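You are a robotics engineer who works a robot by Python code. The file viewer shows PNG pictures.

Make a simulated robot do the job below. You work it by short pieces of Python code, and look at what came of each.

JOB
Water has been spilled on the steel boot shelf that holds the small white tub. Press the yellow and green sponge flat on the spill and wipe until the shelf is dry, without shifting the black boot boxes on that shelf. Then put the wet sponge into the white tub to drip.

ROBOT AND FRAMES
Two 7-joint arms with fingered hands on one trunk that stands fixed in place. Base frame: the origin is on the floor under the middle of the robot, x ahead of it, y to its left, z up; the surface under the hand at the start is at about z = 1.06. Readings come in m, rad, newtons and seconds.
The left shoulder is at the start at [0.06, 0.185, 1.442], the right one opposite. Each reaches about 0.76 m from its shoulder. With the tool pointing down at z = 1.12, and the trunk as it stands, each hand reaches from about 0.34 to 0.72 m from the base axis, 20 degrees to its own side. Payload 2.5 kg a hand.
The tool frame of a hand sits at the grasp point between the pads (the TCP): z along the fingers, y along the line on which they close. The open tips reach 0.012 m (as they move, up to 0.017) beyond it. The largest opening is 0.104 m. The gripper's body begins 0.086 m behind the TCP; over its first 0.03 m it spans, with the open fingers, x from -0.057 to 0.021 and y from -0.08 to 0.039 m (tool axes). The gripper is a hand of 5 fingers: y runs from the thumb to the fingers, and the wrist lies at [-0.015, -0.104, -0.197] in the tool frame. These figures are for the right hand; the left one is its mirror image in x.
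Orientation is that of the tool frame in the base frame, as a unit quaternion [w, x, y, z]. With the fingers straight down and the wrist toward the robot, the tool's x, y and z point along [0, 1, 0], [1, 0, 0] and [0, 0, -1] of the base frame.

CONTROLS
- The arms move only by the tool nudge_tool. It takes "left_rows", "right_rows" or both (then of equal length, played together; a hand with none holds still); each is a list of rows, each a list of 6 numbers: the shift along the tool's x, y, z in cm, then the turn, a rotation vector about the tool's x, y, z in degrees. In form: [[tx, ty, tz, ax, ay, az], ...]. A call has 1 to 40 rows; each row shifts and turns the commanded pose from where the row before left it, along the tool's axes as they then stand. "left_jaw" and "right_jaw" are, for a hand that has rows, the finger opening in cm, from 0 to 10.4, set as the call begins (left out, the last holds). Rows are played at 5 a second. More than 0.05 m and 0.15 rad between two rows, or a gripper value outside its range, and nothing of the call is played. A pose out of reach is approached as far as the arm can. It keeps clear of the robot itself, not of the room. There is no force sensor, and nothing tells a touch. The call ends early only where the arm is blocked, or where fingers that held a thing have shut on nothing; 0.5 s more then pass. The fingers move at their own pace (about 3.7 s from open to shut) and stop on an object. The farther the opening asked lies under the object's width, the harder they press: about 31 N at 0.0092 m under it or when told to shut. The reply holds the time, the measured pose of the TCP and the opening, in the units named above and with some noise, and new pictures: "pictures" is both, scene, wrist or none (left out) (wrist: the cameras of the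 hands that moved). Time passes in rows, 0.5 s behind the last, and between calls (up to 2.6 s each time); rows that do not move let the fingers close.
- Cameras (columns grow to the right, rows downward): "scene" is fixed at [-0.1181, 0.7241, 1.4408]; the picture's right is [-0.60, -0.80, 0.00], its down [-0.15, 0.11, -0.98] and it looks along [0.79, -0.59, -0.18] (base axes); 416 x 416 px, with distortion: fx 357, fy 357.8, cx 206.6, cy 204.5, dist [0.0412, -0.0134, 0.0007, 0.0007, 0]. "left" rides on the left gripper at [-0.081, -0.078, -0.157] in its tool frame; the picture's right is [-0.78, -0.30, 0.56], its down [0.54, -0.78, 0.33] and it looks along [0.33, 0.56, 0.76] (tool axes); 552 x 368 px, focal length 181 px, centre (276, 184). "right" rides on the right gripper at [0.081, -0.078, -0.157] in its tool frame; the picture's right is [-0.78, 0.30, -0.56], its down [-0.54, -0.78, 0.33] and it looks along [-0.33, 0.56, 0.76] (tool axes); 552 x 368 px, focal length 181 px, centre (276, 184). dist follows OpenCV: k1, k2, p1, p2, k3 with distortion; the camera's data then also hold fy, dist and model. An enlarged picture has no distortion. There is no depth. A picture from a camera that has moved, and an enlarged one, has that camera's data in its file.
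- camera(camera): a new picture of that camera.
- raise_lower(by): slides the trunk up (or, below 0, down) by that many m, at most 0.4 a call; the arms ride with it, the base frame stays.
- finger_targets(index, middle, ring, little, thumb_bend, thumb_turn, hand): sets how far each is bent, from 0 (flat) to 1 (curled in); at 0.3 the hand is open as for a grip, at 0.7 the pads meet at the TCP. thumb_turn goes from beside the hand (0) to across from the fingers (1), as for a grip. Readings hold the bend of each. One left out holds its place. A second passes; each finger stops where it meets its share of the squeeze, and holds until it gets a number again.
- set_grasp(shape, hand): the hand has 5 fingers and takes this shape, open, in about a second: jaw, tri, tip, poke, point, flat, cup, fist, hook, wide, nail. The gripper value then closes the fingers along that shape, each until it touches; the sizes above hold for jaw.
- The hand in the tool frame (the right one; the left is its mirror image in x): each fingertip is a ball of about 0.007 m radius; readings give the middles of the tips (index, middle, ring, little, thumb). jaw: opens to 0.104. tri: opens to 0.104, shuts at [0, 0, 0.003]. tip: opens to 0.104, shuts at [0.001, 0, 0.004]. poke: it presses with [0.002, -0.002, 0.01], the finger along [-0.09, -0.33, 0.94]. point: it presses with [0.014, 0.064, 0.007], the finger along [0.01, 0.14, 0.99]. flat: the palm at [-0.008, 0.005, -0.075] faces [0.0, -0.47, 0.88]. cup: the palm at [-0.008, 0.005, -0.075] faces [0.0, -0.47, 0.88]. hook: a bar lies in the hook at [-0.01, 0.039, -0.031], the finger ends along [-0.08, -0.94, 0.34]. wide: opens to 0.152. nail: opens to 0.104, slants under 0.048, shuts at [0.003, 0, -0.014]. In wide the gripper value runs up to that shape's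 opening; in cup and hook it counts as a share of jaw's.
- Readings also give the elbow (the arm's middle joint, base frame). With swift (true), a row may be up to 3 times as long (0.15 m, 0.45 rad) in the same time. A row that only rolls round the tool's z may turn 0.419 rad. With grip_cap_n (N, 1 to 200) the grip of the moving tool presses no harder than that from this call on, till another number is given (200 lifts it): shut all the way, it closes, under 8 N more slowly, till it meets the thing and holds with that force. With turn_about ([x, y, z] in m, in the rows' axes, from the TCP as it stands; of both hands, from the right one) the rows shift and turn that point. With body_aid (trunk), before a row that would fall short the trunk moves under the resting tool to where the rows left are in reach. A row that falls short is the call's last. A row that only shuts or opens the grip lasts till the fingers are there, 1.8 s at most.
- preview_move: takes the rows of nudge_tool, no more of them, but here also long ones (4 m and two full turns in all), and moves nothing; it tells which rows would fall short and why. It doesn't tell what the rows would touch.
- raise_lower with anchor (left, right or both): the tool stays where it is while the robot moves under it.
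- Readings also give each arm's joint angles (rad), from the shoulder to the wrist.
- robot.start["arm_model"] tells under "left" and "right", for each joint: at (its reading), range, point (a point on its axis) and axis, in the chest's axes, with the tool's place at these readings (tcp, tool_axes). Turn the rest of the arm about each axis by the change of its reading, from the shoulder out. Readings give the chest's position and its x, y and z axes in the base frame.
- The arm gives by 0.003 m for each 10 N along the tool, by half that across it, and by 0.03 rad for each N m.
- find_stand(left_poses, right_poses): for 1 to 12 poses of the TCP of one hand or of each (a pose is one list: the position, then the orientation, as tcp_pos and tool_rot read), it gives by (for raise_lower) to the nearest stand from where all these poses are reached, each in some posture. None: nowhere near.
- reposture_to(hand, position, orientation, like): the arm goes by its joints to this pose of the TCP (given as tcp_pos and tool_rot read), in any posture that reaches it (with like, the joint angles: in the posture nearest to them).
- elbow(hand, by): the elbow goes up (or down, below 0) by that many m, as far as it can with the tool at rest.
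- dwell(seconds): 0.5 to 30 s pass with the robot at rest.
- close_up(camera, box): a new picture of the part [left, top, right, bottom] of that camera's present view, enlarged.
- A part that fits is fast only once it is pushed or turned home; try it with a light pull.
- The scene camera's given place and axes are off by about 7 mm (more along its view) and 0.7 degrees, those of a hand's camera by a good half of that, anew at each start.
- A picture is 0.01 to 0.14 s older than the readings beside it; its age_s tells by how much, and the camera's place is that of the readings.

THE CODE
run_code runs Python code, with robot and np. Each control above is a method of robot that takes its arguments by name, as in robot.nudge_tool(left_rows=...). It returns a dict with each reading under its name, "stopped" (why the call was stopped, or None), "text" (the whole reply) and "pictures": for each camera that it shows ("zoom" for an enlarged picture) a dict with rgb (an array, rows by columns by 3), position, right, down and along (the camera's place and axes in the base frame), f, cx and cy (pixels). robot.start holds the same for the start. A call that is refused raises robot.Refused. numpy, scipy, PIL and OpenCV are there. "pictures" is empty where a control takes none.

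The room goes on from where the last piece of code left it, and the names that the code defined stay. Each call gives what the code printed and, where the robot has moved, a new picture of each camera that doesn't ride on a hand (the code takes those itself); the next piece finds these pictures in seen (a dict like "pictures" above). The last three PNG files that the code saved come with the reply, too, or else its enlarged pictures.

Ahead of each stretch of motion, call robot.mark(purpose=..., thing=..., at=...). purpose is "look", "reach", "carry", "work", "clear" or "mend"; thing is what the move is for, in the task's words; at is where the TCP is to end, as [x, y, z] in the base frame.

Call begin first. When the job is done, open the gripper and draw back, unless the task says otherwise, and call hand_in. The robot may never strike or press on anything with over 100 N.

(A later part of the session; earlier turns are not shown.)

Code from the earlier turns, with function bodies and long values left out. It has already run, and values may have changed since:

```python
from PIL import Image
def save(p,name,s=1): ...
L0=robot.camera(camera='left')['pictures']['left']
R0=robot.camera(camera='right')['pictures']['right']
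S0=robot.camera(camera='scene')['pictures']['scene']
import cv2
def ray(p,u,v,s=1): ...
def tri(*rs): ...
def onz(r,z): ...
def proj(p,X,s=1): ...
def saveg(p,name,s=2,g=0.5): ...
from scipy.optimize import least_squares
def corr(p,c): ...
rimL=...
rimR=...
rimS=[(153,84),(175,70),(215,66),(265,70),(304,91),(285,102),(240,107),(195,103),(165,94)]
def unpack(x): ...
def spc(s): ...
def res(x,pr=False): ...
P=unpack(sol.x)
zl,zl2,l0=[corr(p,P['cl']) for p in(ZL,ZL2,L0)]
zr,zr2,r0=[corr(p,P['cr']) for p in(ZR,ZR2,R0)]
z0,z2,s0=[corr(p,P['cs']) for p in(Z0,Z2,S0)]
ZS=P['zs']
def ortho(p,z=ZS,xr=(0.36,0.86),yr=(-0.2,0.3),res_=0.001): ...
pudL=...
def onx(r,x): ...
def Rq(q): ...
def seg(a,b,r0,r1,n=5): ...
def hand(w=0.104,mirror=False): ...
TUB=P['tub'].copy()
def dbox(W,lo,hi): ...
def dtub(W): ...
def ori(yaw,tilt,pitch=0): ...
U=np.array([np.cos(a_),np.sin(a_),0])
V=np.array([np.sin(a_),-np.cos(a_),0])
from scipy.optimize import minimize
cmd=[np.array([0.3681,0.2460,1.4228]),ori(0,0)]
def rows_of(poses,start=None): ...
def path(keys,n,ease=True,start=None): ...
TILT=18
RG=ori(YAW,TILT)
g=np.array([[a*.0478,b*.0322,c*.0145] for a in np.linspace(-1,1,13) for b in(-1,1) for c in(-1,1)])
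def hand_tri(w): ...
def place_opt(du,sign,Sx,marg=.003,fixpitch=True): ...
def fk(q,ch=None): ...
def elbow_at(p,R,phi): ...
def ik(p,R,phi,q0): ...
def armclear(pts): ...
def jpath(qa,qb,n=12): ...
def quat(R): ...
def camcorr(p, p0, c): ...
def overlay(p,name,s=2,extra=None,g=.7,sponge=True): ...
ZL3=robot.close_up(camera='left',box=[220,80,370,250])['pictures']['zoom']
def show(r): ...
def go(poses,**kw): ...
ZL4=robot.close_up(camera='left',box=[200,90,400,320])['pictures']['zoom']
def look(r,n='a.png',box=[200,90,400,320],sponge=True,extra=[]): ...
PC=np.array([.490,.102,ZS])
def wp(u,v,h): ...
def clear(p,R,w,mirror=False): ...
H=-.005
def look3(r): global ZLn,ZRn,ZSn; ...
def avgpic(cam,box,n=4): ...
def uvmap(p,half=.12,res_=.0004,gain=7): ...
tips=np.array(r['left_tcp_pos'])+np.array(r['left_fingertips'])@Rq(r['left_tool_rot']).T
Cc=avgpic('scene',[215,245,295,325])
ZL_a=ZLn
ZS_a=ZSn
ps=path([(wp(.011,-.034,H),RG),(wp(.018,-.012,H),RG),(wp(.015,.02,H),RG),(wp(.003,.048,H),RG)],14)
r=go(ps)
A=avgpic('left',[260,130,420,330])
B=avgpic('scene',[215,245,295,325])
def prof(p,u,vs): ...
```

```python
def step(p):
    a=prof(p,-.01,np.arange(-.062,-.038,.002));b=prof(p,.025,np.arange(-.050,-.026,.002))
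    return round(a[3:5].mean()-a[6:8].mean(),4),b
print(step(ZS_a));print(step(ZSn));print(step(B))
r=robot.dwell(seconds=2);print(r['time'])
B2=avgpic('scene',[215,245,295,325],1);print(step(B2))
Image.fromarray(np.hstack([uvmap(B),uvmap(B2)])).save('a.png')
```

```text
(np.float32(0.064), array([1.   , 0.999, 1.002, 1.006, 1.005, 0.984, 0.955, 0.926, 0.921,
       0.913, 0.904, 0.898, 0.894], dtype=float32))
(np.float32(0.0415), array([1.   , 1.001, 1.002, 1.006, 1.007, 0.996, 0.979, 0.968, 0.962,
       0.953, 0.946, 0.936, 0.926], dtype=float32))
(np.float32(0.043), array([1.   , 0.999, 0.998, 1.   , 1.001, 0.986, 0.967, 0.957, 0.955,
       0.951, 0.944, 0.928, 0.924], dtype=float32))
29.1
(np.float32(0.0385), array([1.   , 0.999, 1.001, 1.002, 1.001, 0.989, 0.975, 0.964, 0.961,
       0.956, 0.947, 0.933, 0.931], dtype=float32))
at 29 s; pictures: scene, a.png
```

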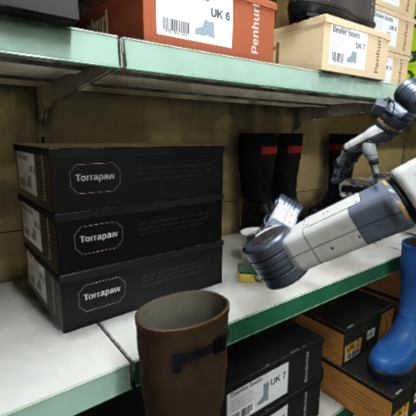

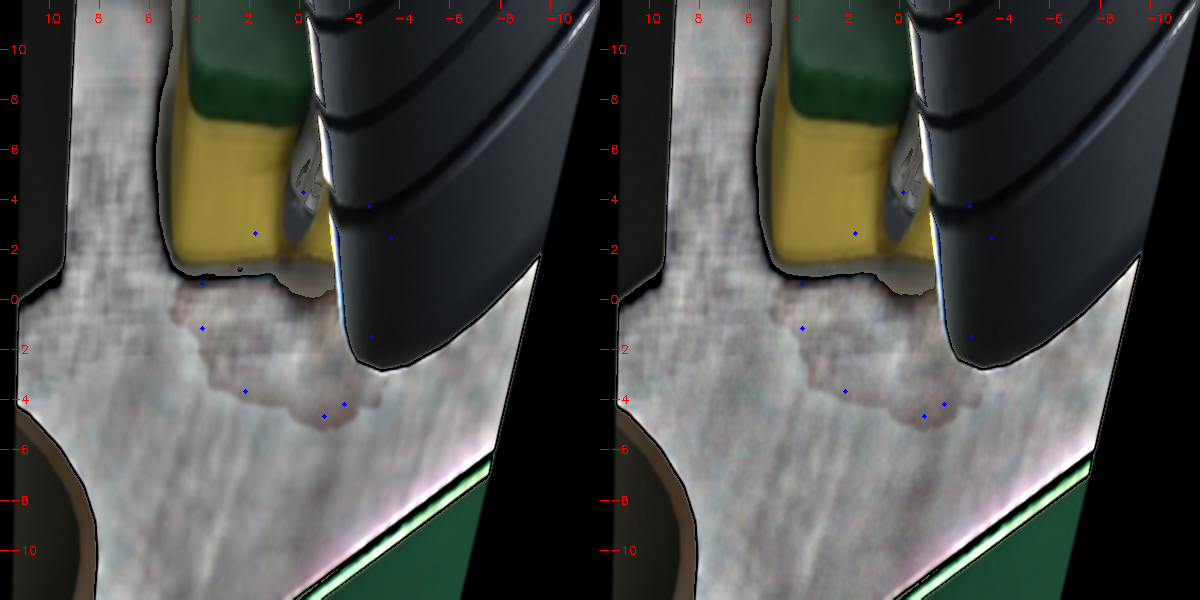

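```python
# refine the tub from the close left-camera views
th=np.linspace(0,2*np.pi,3000)
obs=[(camcorr(ZL3,L0,P['cl']),2.5,[(578,28),(520,60),(460,140),(424,250),(432,342),(478,377),(540,345),(590,272),(625,170),(625,70)]),
     (camcorr(ZL4,L0,P['cl']),2.5,[(484,10),(476,80),(497,160),(560,192),(640,165),(720,88),(775,10)]),(zl,2,rimL),(zr,2,rimR),(z0,1,rimS)]
def rt(t):
    o=[]
    for p,s,pts in obs:
        Cc=proj(p,np.c_[t[0]+t[3]*np.cos(th),t[1]+t[3]*np.sin(th),t[2]+0*th],s)
        for q in pts:
            i=np.argmin(np.linalg.norm(Cc[:-1]-q,axis=1));d=Cc[i+1]-Cc[i];d/=np.linalg.norm(d);e=q-Cc[i];o.append((d[0]*e[1]-d[1]*e[0])/s/p['f']/.003)
    return o
s_=least_squares(rt,TUB,x_scale=.01);print(TUB,s_.x,np.std(s_.fun));TUB=s_.x
def hand3(w):
    S,N=hand(w);k=~np.isin(N,['ring','lit']);S=S[k].copy();N=N[k]
    f=np.clip(1+S[:,2]/.07,0,1);S[:,0]-=np.where(np.isin(N,['idx','mid']),.003*f,0)
    e=np.array(seg((.028,.035,-.074),(.027,.018,-.036),.011,.0105)+seg((.027,.018,-.036),(.025,-.007,-.040),.0105,.009)+seg((.047,.03,-.076),(.041,.016,-.043),.011,.0105)+seg((.041,.016,-.043),(.036,-.008,-.047),.0105,.009))
    return np.vstack([S,e]),np.r_[N,['curl']*len(e)]
Gs=(g[:,:1]*U+g[:,1:2]*V+g[:,2:]*np.array([0,0,1])+.004*U+.0005*V+[0,0,-.003])@RG;cs_=Gs.mean(0)
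def sponge_clear(p,R):
    W=p+Gs@R.T;return round(float(dtub(W).min()),4),round(float(W[:,2].min()-ZS),4)
def clear(p,R,w):
    S,N=hand3(w);W=p+S[:,:3]@R.T;o={}
    Sr,_=hand(.104,True);Wr=np.array([.3697,-.1037,1.3259])+Sr[:,:3]@ori(0,0).T
    dr=(np.linalg.norm(W[:,None]-Wr[None],axis=2)-Sr[:,3]).min(1)
    for k,d in(('box',dbox(W,(.555,.168,1),(.86,.57,1.413))),('tub',dtub(W)),('boots',dbox(W,(.6,-.4,1),(.9,-.14,1.47))),('upper',dbox(W,(.393,-2,1.525),(.9,2,1.8))),('rhand',dr)):
        d=d-S[:,3];i=d.argmin();o[k]=(round(float(d[i]),4),str(N[i]))
    return o
Sx=hand3(.072)[0]
for thd in(48,52,56):
  for pitch in(0,-6,-12):
    R=ori(5,TILT-thd,pitch)
    def con(x):
        p=np.r_[TUB[:2],ZS]+x/100;W=p+Gs@R.T;rr=np.linalg.norm(W[:,:2]-TUB[:2],axis=1);h=W[:,2]-ZS
        return np.r_[dtub(p+Sx[:,:3]@R.T)-Sx[:,3]-.004,.0475+h/.0885*.010-rr-.001]*100
    o=minimize(lambda x:x[2],[0,0,12],constraints=dict(type='ineq',fun=con),method='SLSQP')
    p=np.r_[TUB[:2],ZS]+o.x/100;print(thd,pitch,o.x,round(con(o.x).min(),2),'centre',p+R@cs_-np.r_[TUB[:2],ZS],sponge_clear(p,R),clear(p,R,.072))
```

```text
[ 0.6192 -0.0284  1.1494  0.0591] [ 0.6185 -0.0288  1.1506  0.0589] 0.6291496543894235
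48 0 [-0.0566 -0.4772  9.2006] -0.0 centre [-0.0001 -0.0043  0.087 ] (0.0037, 0.0418) {'box': (0.0666, 'wrist'), 'tub': (0.004, 'thumb'), 'boots': (0.0935, 'idx'), 'upper': (0.164, 'wrist'), 'rhand': (0.0983, 'cam')}
48 -6 [ 0.1446 -0.6158  8.9777] 0.0 centre [ 0.0024 -0.0056  0.0849] (0.0023, 0.0365) {'box': (0.0761, 'wrist'), 'tub': (0.004, 'thumb'), 'boots': (0.092, 'idx'), 'upper': (0.178, 'wrist'), 'rhand': (0.0854, 'cam')}
48 -12 [ 0.1438 -0.5275  9.4936] -0.0 centre [ 0.0029 -0.0047  0.0902] (0.0008, 0.0392) {'box': (0.0852, 'wrist'), 'tub': (0.004, 'thumb'), 'boots': (0.0928, 'idx'), 'upper': (0.1863, 'wrist'), 'rhand': (0.0725, 'cam')}
52 0 [-0.0624 -0.4783  9.261 ] -0.0 centre [-0.0001 -0.0046  0.0876] (0.0051, 0.041) {'box': (0.0573, 'wrist'), 'tub': (0.004, 'thumb'), 'boots': (0.0936, 'idx'), 'upper': (0.1716, 'wrist'), 'rhand': (0.1039, 'cam')}
52 -6 [ 0.1519 -0.7595  9.0384] -0.0 centre [ 0.0025 -0.0074  0.0855] (0.0044, 0.0358) {'box': (0.0681, 'wrist'), 'tub': (0.004, 'thumb'), 'boots': (0.0907, 'idx'), 'upper': (0.1855, 'wrist'), 'rhand': (0.0909, 'cam')}
52 -12 [ 0.321  -0.7345  9.186 ] 0.0 centre [ 0.0047 -0.0071  0.0871] (0.0014, 0.0348) {'box': (0.0765, 'wrist'), 'tub': (0.004, 'thumb'), 'boots': (0.0909, 'idx'), 'upper': (0.1968, 'cam'), 'rhand': (0.0805, 'cam')}
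56 0 [-0.1871  0.2809  9.5723] -0.0 centre [-0.0014  0.0026  0.0907] (0.0008, 0.043) {'box': (0.0435, 'wrist'), 'tub': (0.004, 'mid'), 'boots': (0.1014, 'idx'), 'upper': (0.1748, 'cam'), 'rhand': (0.1139, 'cam')}
56 -6 [-0.039   0.0977  9.4603] -0.0 centre [0.0006 0.0008 0.0897] (0.0008, 0.0388) {'box': (0.0543, 'wrist'), 'tub': (0.004, 'thumb'), 'boots': (0.0995, 'idx'), 'upper': (0.185, 'cam'), 'rhand': (0.102, 'cam')}
56 -12 [ 0.3226 -0.7971  9.2525] -0.0 centre [ 0.0048 -0.0081  0.0877] (0.0026, 0.0344) {'box': (0.0683, 'wrist'), 'tub': (0.004, 'mid'), 'boots': (0.0905, 'idx'), 'upper': (0.198, 'cam'), 'rhand': (0.0882, 'cam')}
at 29 s; pictures: none, as the robot has not moved
```

```python
RT=ori(3,TILT-52,-6);PT_=np.r_[TUB[:2],ZS]+[.0015,-.0075,.088]
p0=cmd[0].copy()
ps=path([(p0+[0,0,.035],RG),((.54,.06,1.185),ori(-22,-3,-2)),((.58,.015,1.225),ori(-6,-24,-5)),(PT_+[0,0,.068],RT)],16)
for p,R in ps:print(p,{k:v[0] for k,v in clear(p,R,.047).items()},sponge_clear(p,R))
rw=np.array(rows_of(ps));print(np.linalg.norm(rw[:,:3],axis=1).max(),np.linalg.norm(rw[:,3:],axis=1).max())
print(robot.preview_move(left_rows=rows_of(ps+path([(PT_,RT)],6,start=ps[-1])))['text'])
```

```text
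[0.5247 0.0744 1.086 ] {'box': 0.0681, 'tub': 0.0211, 'boots': 0.1646, 'upper': 0.202, 'rhand': 0.1419} (0.0506, 0.0076)
[0.5247 0.0744 1.0968] {'box': 0.0681, 'tub': 0.0199, 'boots': 0.1646, 'upper': 0.1912, 'rhand': 0.1349} (0.0494, 0.0184)
[0.5247 0.0744 1.1096] {'box': 0.0681, 'tub': 0.0187, 'boots': 0.1646, 'upper': 0.1784, 'rhand': 0.1272} (0.048, 0.0312)
[0.5251 0.074  1.1241] {'box': 0.0657, 'tub': 0.019, 'boots': 0.1658, 'upper': 0.163, 'rhand': 0.116} (0.0449, 0.0428)
[0.5271 0.0722 1.141 ] {'box': 0.0603, 'tub': 0.0247, 'boots': 0.1663, 'upper': 0.1452, 'rhand': 0.1043} (0.0401, 0.0557)
[0.531  0.0686 1.1591] {'box': 0.0539, 'tub': 0.0302, 'boots': 0.1659, 'upper': 0.1268, 'rhand': 0.0958} (0.0312, 0.0693)
[0.5366 0.0633 1.1766] {'box': 0.0483, 'tub': 0.0326, 'boots': 0.1648, 'upper': 0.1102, 'rhand': 0.0904} (0.0291, 0.0821)
[0.5434 0.0565 1.1922] {'box': 0.0437, 'tub': 0.0392, 'boots': 0.1636, 'upper': 0.0985, 'rhand': 0.0888} (0.0347, 0.093)
[0.5532 0.0459 1.2077] {'box': 0.043, 'tub': 0.0496, 'boots': 0.1597, 'upper': 0.0902, 'rhand': 0.09} (0.0394, 0.1038)
[0.5648 0.0327 1.2194] {'box': 0.0463, 'tub': 0.057, 'boots': 0.1503, 'upper': 0.0864, 'rhand': 0.0926} (0.038, 0.1117)
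[0.5766 0.019  1.2247] {'box': 0.0507, 'tub': 0.0619, 'boots': 0.1384, 'upper': 0.0889, 'rhand': 0.0949} (0.0317, 0.1142)
[0.5877 0.0056 1.2247] {'box': 0.051, 'tub': 0.0616, 'boots': 0.1266, 'upper': 0.0958, 'rhand': 0.0939} (0.0277, 0.1123)
[ 0.5983 -0.0079  1.2234] {'box': 0.0527, 'tub': 0.059, 'boots': 0.1145, 'upper': 0.1029, 'rhand': 0.0916} (0.0197, 0.1097)
[ 0.6071 -0.0194  1.2214] {'box': 0.0556, 'tub': 0.0585, 'boots': 0.1041, 'upper': 0.1093, 'rhand': 0.0901} (0.0189, 0.1069)
[ 0.6141 -0.0285  1.2192] {'box': 0.0588, 'tub': 0.0586, 'boots': 0.0957, 'upper': 0.1148, 'rhand': 0.0894} (0.0253, 0.1041)
[ 0.62   -0.0363  1.2169] {'box': 0.0621, 'tub': 0.0581, 'boots': 0.0887, 'upper': 0.1199, 'rhand': 0.0892} (0.0247, 0.1014)
2.1165722277398413 7.3801140546574935
every row is in reach
left fingertips at the last pose, as now bent (base frame): [[0.651, -0.044, 1.153], [0.652, -0.03, 1.144], [0.607, 0.016, 1.181], [0.606, 0.028, 1.18], [0.592, -0.038, 1.142]]
at 29 s; pictures: scene
```

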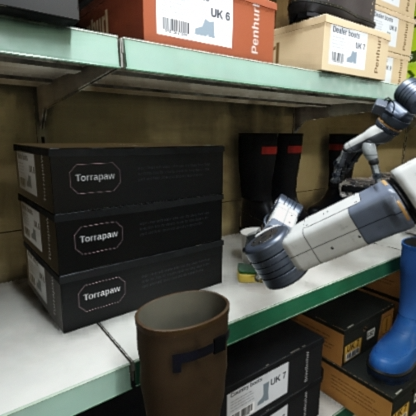

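```python
robot.mark(purpose='carry',thing='wet sponge into the white tub',at=[float(v) for v in PT_])
r=go(ps)
def spbox(r):
    p=np.array(r['left_tcp_pos']);R=Rq(r['left_tool_rot']);W=p+Gs@R.T
    return [W[[1,3,51,49]],W[[0,2,50,48]]]
ZL8=camcorr(robot.close_up(camera='left',box=[200,90,420,330])['pictures']['zoom'],L0,P['cl']);overlay(ZL8,'a.png',2.5,sponge=False,extra=spbox(r))
ZR8=camcorr(robot.close_up(camera='right',box=[100,60,300,190])['pictures']['zoom'],R0,P['cr']);overlay(ZR8,'b.png',2,sponge=False,extra=spbox(r),g=1)
ZS8=corr(robot.close_up(camera='scene',box=[195,180,325,310])['pictures']['zoom'],P['cs']);overlay(ZS8,'c.png',2.5,sponge=False,extra=spbox(r),g=1)
```

```text
{'stopped': None, 'time': 32.6, 'left_tcp_pos': [0.62, -0.0357, 1.2173], 'left_tool_rot': [0.244, 0.668, 0.684, -0.164], 'left_width': 0.0445, 'left_joint angles': [1.026, 0.182, -0.723, 1.286, 0.641, -1.077, 0.915], 'left_elbow': [0.2968, 0.2224, 1.2657], 'chest position': [0.0003, 0.0007, 1.392]}
tips [[-0.0096, 0.029, 0.0042], [0.0083, 0.0306, 0.0035], [0.0249, -0.0066, -0.0568], [0.0361, -0.0089, -0.0638], [0.0019, -0.0291, 0.0025]]
err pos [-0.      0.0006  0.0004] err rot(base) [0.245  0.1832 0.152 ]
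at 33 s; pictures: scene, a.png, b.png, c.png
```

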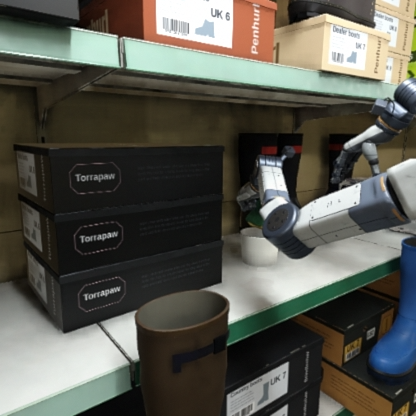

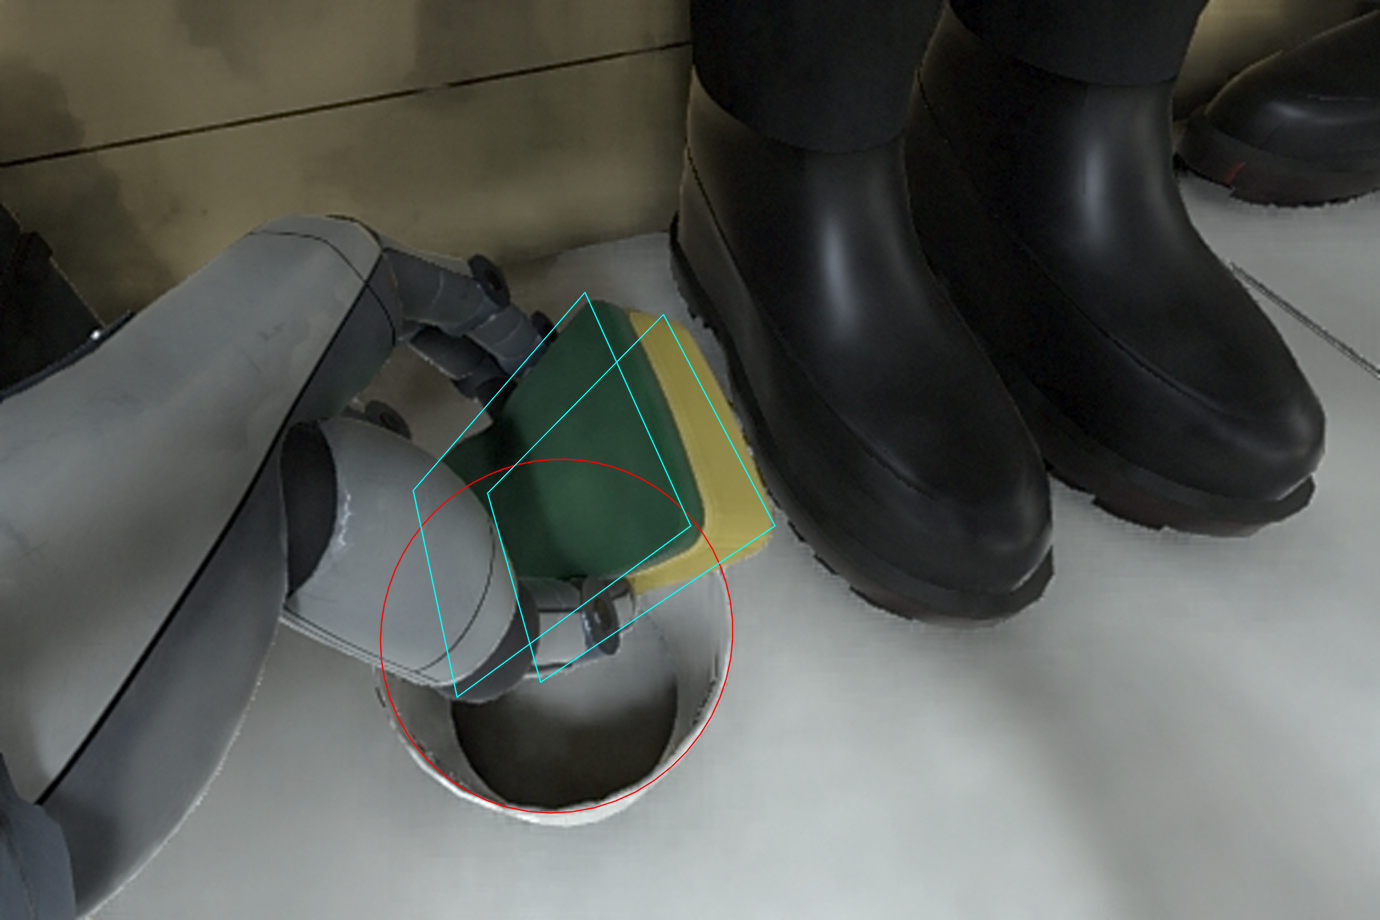

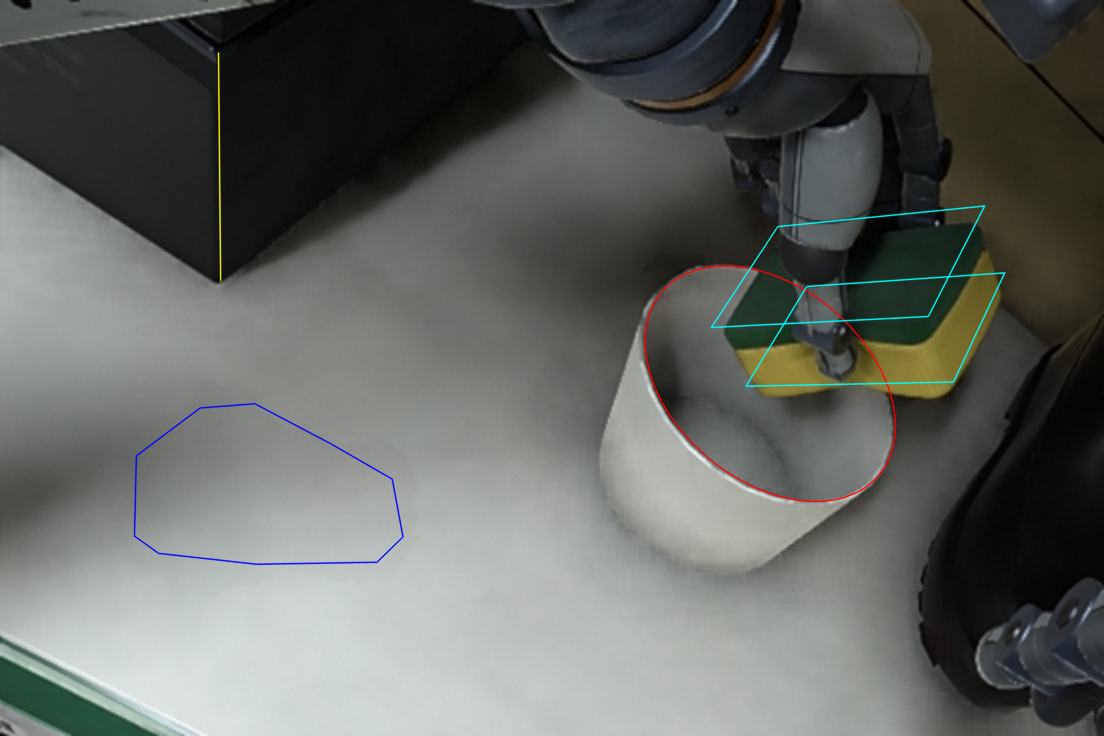

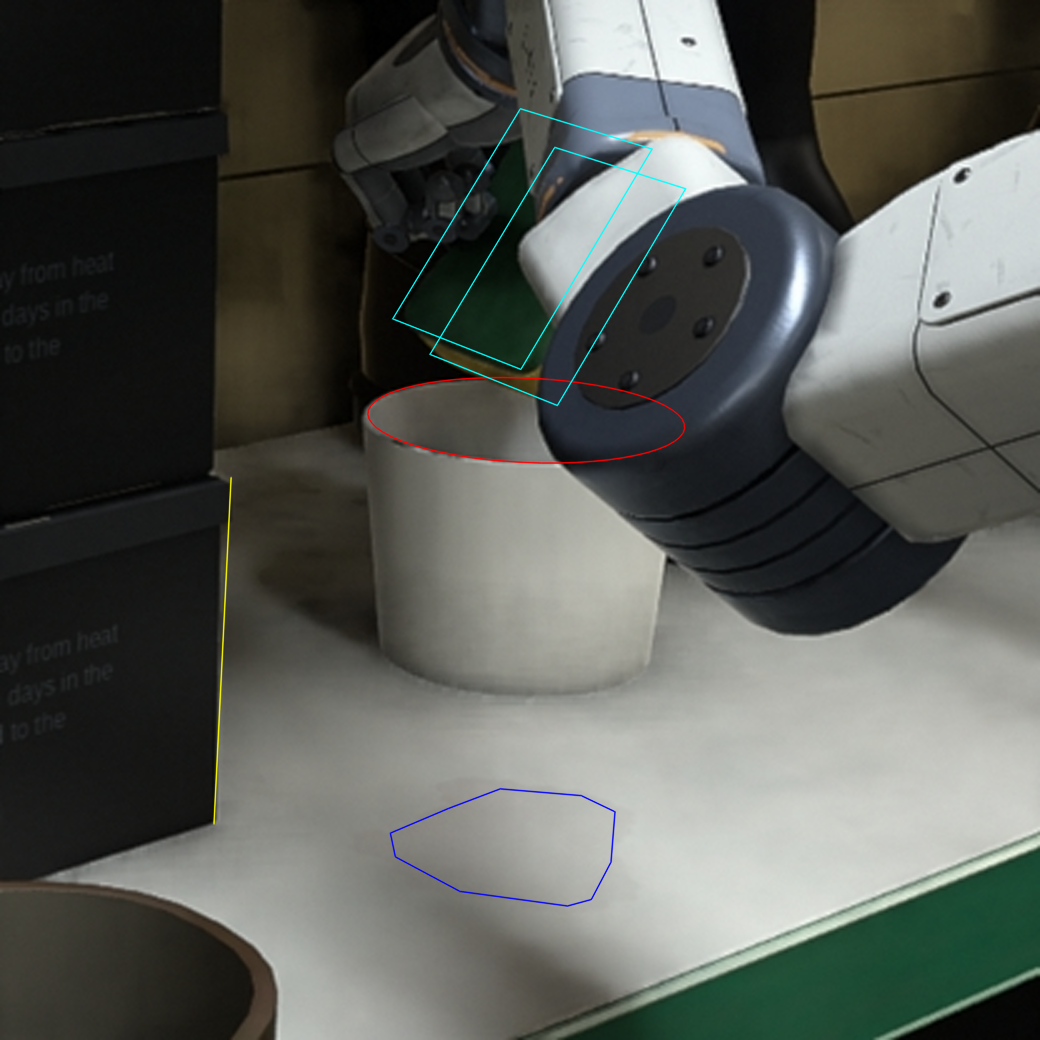

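```python
B=avgpic('right',[100,105,205,185],2);Cc=avgpic('scene',[220,250,295,325],2)
Image.fromarray(np.hstack([uvmap(B),uvmap(Cc)])).save('a.png');save(B,'b.png',2);save(Cc,'c.png',2);print(step(Cc))
print([onz(ray(ZL8,*q,2.5),TUB[2])[:2] for q in[(378,690),(440,783),(560,825),(660,780),(728,650)]])
pts_=np.array([onz(ray(ZL8,*q,2.5),TUB[2])[:2] for q in[(378,690),(440,783),(560,825),(660,780),(728,650)]])
print(least_squares(lambda c:np.linalg.norm(pts_-c,axis=1)-.0595,TUB[:2]).x)
```

```text
(np.float32(-0.007), array([1.   , 1.017, 1.031, 1.054, 1.068, 1.078, 1.083, 1.091, 1.101,
       1.118, 1.123, 1.134, 1.136], dtype=float32))
[array([0.6078, 0.0318]), array([0.577 , 0.0161]), array([ 0.5581, -0.0153]), array([ 0.5612, -0.0459]), array([ 0.5897, -0.0789])]
[ 0.6174 -0.0268]
at 33 s; pictures: a.png, b.png, c.png
```

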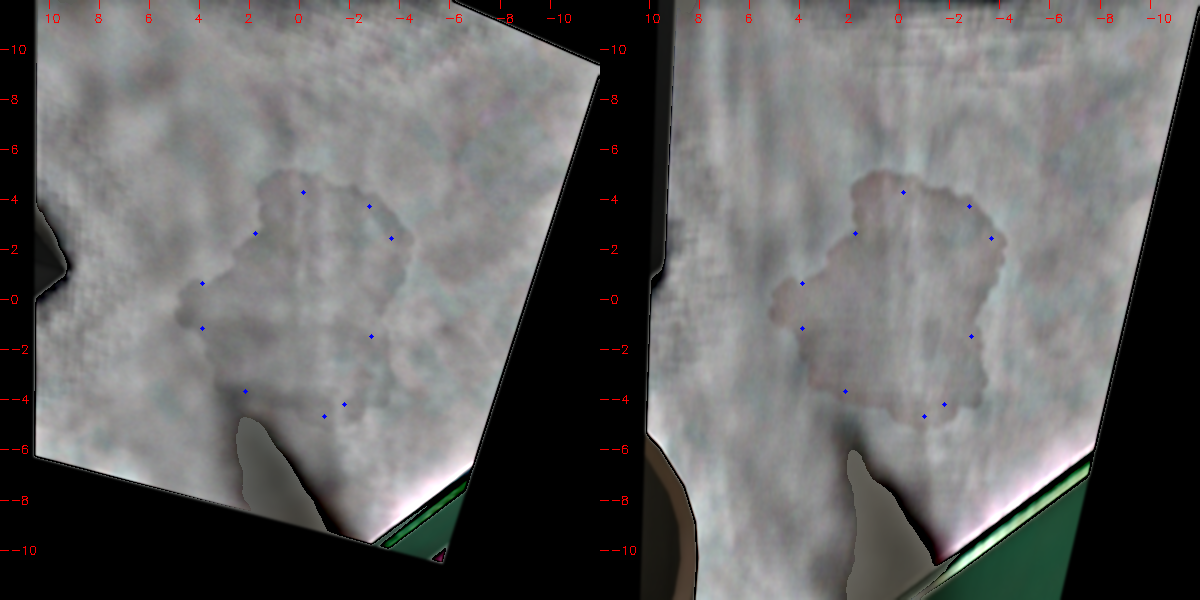

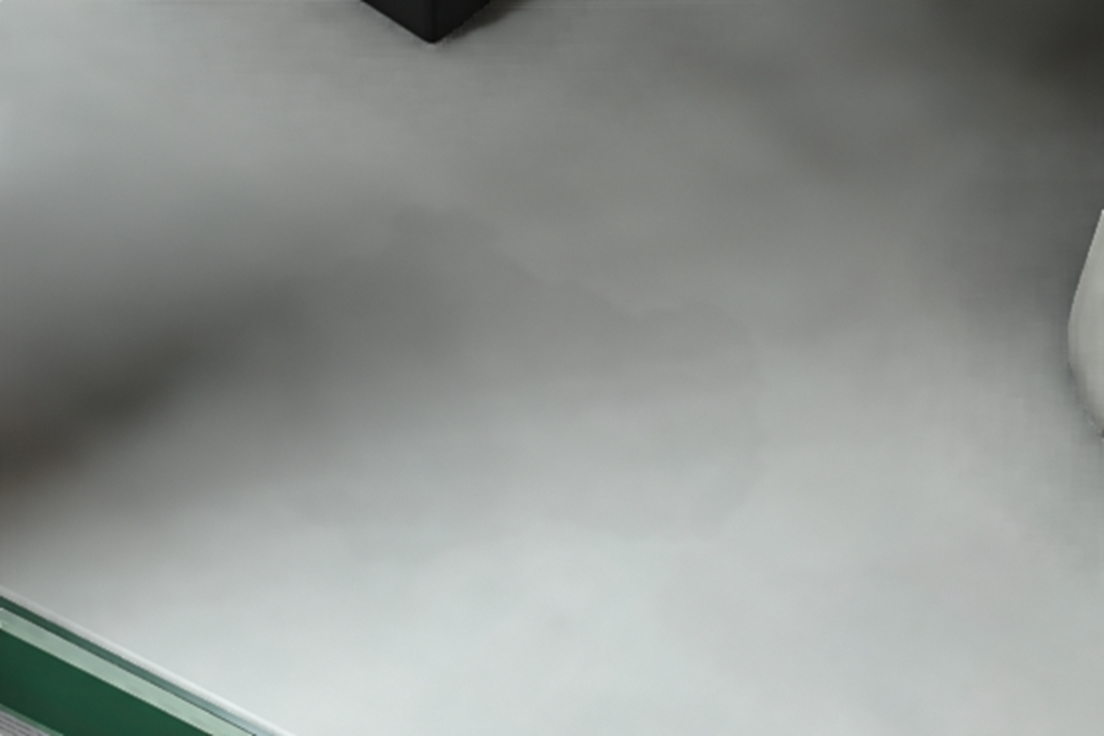

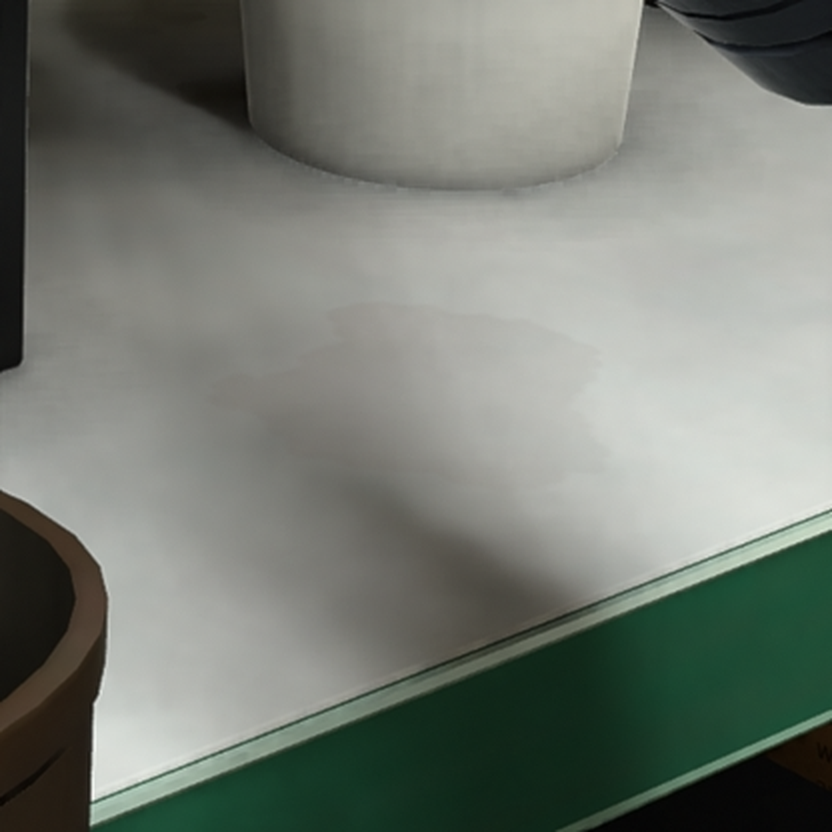

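```python
TUB[:2]=[.6178,-.0274]
PT_=np.r_[TUB[:2],ZS]+[.0015,-.0070,.085]
print(clear(PT_,RT,.07),sponge_clear(PT_,RT))
r=go(path([(PT_,RT)],7))
ZR9=camcorr(robot.close_up(camera='right',box=[180,70,300,180])['pictures']['zoom'],R0,P['cr']);overlay(ZR9,'a.png',2,sponge=False)
if not r['stopped']:
    robot.mark(purpose='clear',thing='wet sponge',at=[float(v) for v in PT_])
    r=go([(PT_,RT)],left_jaw=7.0)
ZL9=camcorr(robot.close_up(camera='left',box=[200,90,420,330])['pictures']['zoom'],L0,P['cl']);overlay(ZL9,'b.png',2.5,sponge=False)
ZR9=camcorr(robot.close_up(camera='right',box=[180,70,300,180])['pictures']['zoom'],R0,P['cr']);overlay(ZR9,'c.png',2,sponge=False)
```

```text
{'box': (0.061, 'wrist'), 'tub': (-0.0007, 'curl'), 'boots': (0.0911, 'idx'), 'upper': (0.1909, 'wrist'), 'rhand': (0.0949, 'cam')} (0.0032, 0.0304)
{'stopped': None, 'time': 34.5, 'left_tcp_pos': [0.6195, -0.0365, 1.1464], 'left_tool_rot': [0.244, 0.669, 0.683, -0.163], 'left_width': 0.0445, 'left_joint angles': [0.899, 0.182, -0.745, 1.222, 0.595, -0.909, 0.873], 'left_elbow': [0.2804, 0.2196, 1.2356], 'chest position': [0.0003, 0.0006, 1.392]}
tips [[-0.0096, 0.029, 0.0042], [0.0083, 0.0306, 0.0035], [0.0249, -0.0066, -0.0568], [0.0361, -0.0089, -0.0638], [0.0019, -0.0291, 0.0025]]
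err pos [ 0.0002 -0.0021  0.0005] err rot(base) [0.3325 0.0595 0.0255]
{'stopped': None, 'time': 35.8, 'left_tcp_pos': [0.6201, -0.0341, 1.1468], 'left_tool_rot': [0.245, 0.669, 0.683, -0.163], 'left_width': 0.0699, 'left_joint angles': [0.901, 0.182, -0.744, 1.223, 0.595, -0.911, 0.873], 'left_elbow': [0.2804, 0.2196, 1.2356], 'chest position': [0.0002, 0.0007, 1.392]}
tips [[-0.0078, 0.0431, 0.0037], [0.0094, 0.041, 0.0046], [0.025, -0.0068, -0.0553], [0.0369, -0.0083, -0.0616], [0.0006, -0.0419, 0.0031]]
err pos [0.0008 0.0003 0.0009] err rot(base) [ 0.2559 -0.0186  0.0444]
at 36 s; pictures: scene, a.png, b.png, c.png
```

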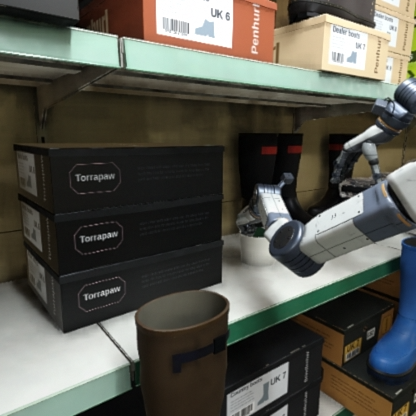

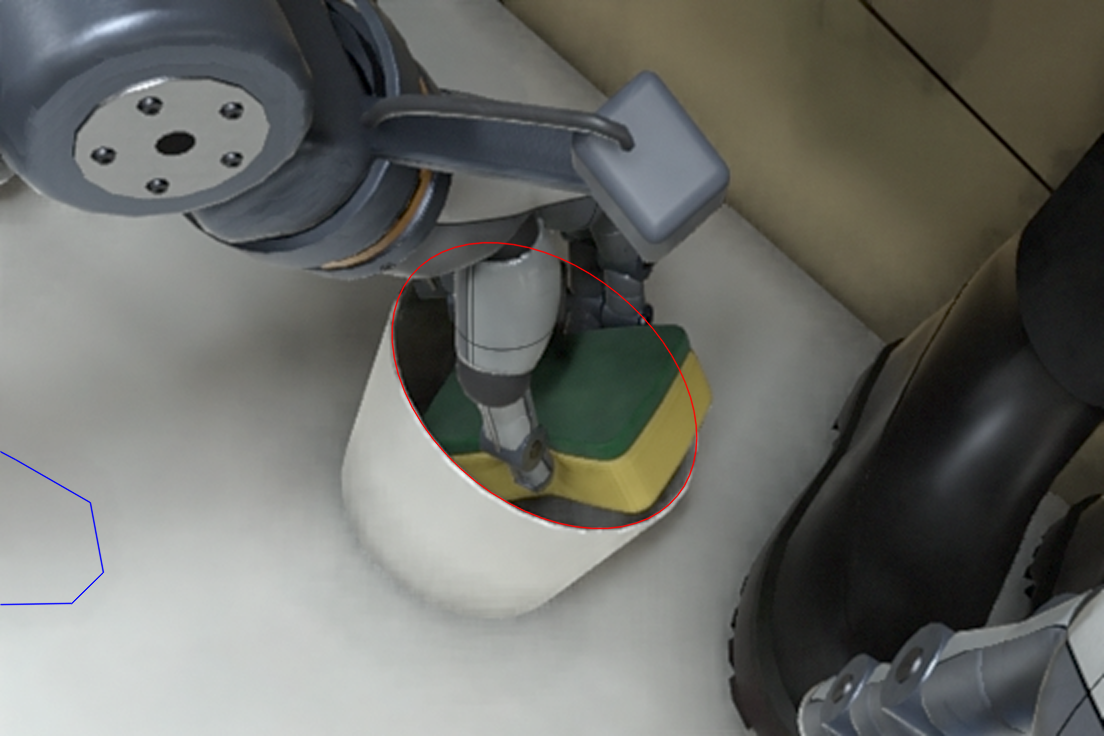

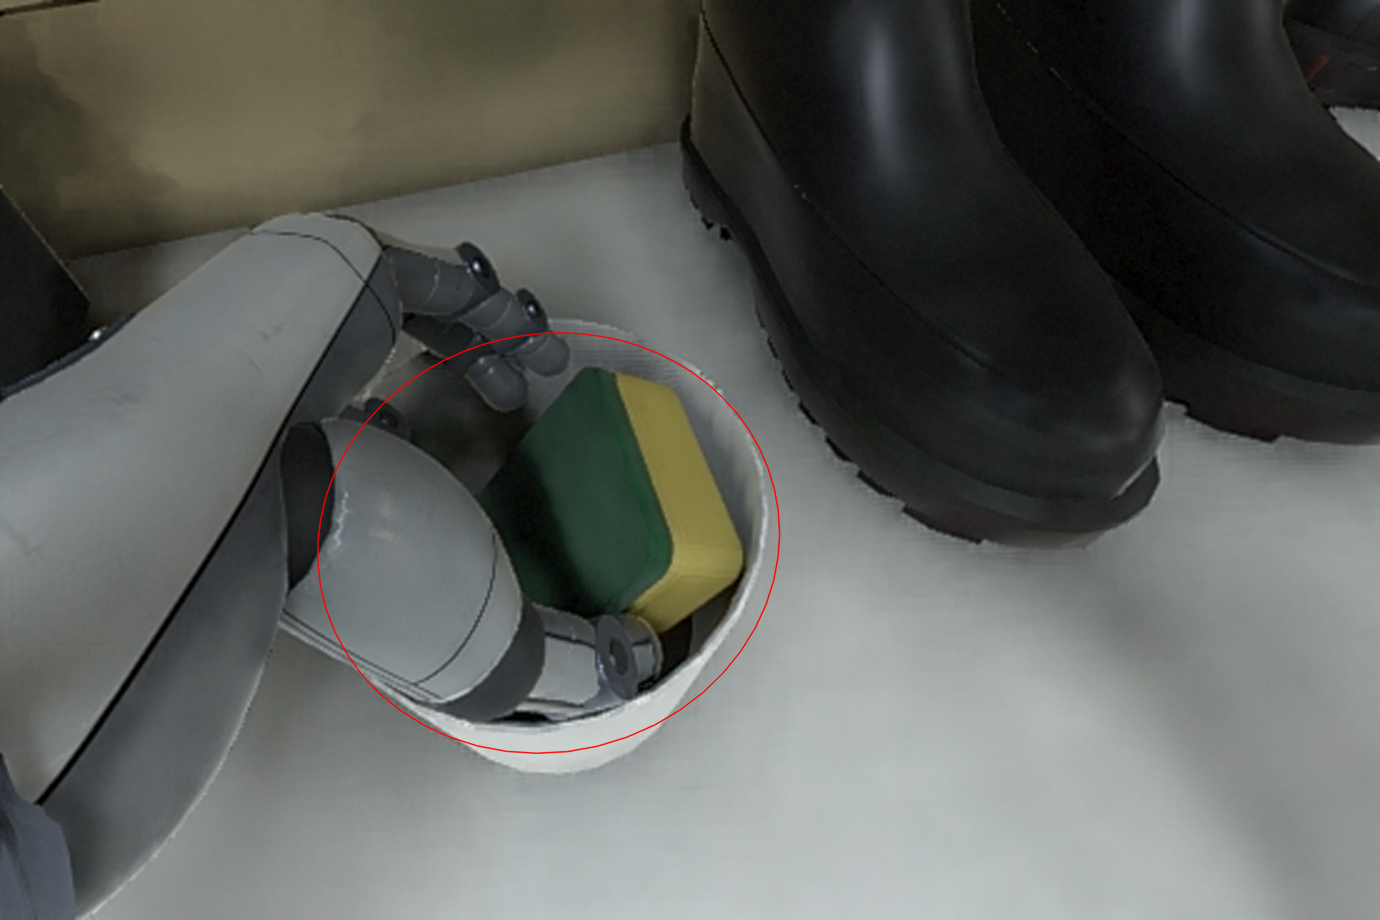

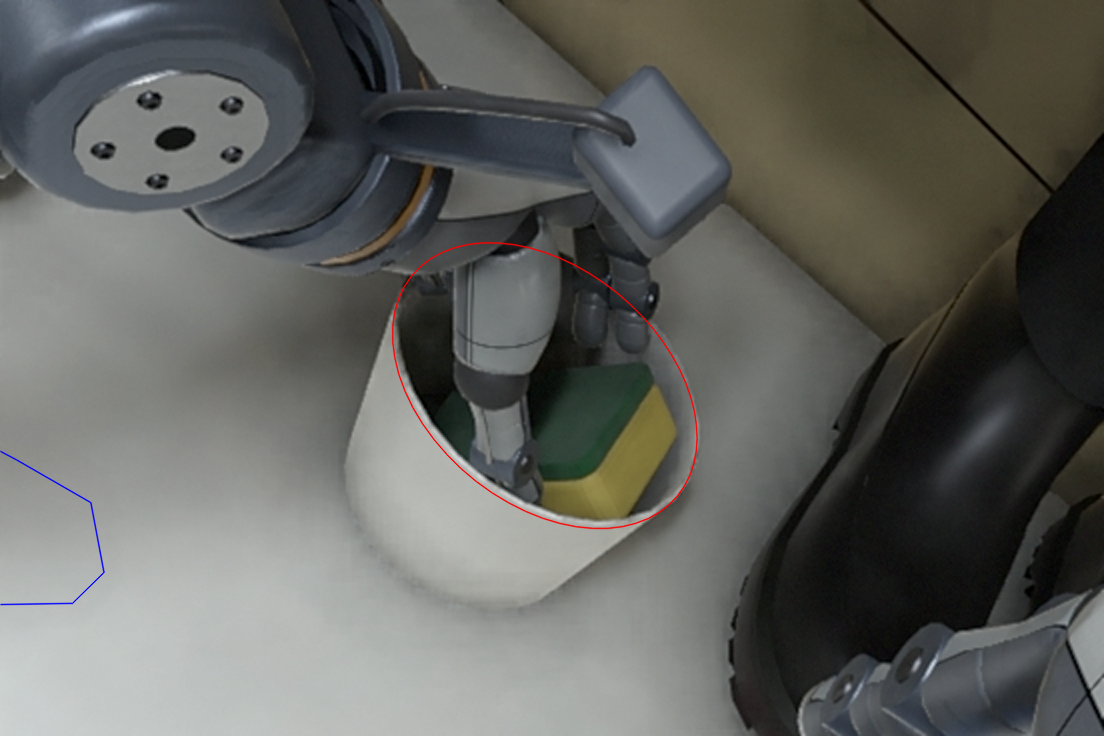

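```python
pts_=np.array([onz(ray(ZL9,*q,2.5),TUB[2])[:2] for q in[(570,320),(690,367),(752,450),(767,530),(735,620),(660,697),(530,730),(420,708),(372,378)]])
c_=least_squares(lambda c:np.linalg.norm(pts_-c,axis=1)-.059,TUB[:2]).x;print(c_,c_-TUB[:2]);TUB[:2]=c_
p1=np.r_[TUB[:2],ZS]+[.001,-.009,.10];p2=p1+[0,.004,.045]
ps=path([(p1,RT),(p2,RT)],5)
pe=np.array([.46,.05,1.23]);ps2=path([((.56,0,1.23),ori(0,-26,-4)),(pe,ori(-8,-10,0))],10,start=ps[-1])
for p,R in [tuple(cmd)]+ps:print(p,clear(p,R,.07)['tub'])
m=[min(v[0] for v in clear(p,R,.104).values()) for p,R in ps2];print(m);assert min(m)>.02
robot.mark(purpose='clear',thing='white tub with the wet sponge',at=[float(v) for v in pe])
r=go(ps)
assert not r['stopped']
r=go(ps2,left_jaw=10.4)
ZLa=camcorr(robot.camera(camera='left')['pictures']['left'],L0,P['cl']);save(ZLa,'a.png',2)
ZRa=camcorr(robot.close_up(camera='right',box=[100,60,300,190])['pictures']['zoom'],R0,P['cr']);overlay(ZRa,'b.png',2,sponge=False,g=1)
Sa=robot.camera(camera='scene')['pictures']['scene']
Image.fromarray(np.hstack([S0['rgb'],Sa['rgb']]).astype(np.uint8)).resize((1664,832),Image.LANCZOS).save('c.png')
```

```text
[ 0.6234 -0.0254] [0.0056 0.002 ]
[ 0.6193 -0.0344  1.1459] (-0.002, 'thumb')
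[ 0.6221 -0.0344  1.1521] (0.0026, 'thumb')
[ 0.6244 -0.0344  1.1659] (0.0087, 'thumb')
[ 0.6244 -0.0332  1.1846] (0.0229, 'thumb')
[ 0.6244 -0.0314  1.1991] (0.0362, 'thumb')
[ 0.6244 -0.0304  1.2059] (0.0427, 'thumb')
[0.0428, 0.0507, 0.0644, 0.0736, 0.0693, 0.0641, 0.0636, 0.0638, 0.0628, 0.0626]
{'stopped': None, 'time': 37.3, 'left_tcp_pos': [0.6243, -0.0295, 1.2056], 'left_tool_rot': [0.245, 0.668, 0.683, -0.164], 'left_width': 0.0709, 'left_joint angles': [1.016, 0.199, -0.733, 1.264, 0.658, -1.038, 0.895], 'left_elbow': [0.2942, 0.2223, 1.2645], 'chest position': [0.0003, 0.0008, 1.3921]}
tips [[-0.0078, 0.0431, 0.0037], [0.0095, 0.0418, 0.004], [0.025, -0.0068, -0.0553], [0.0369, -0.0083, -0.0616], [-0.0005, -0.0436, 0.0037]]
err pos [-0.0001  0.0009 -0.0003] err rot(base) [0.1496 0.0769 0.0944]
{'stopped': None, 'time': 39.6, 'left_tcp_pos': [0.4611, 0.0503, 1.2298], 'left_tool_rot': [0.059, 0.753, 0.653, -0.063], 'left_width': 0.0963, 'left_joint angles': [0.995, 0.517, -0.761, 2.033, 0.785, -1.7, 0.939], 'left_elbow': [0.273, 0.3042, 1.272], 'chest position': [0.0002, 0.0008, 1.3921]}
tips [[-0.0092, 0.0593, 0.003], [0.0091, 0.0591, 0.0043], [0.025, -0.0068, -0.0553], [0.0359, -0.0073, -0.0622], [0.0002, -0.0603, 0.0014]]
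err pos [ 0.0011  0.0003 -0.0002] err rot(base) [ 0.0545 -0.3879 -0.1035]
at 41 s; pictures: scene, a.png, b.png, c.png
```

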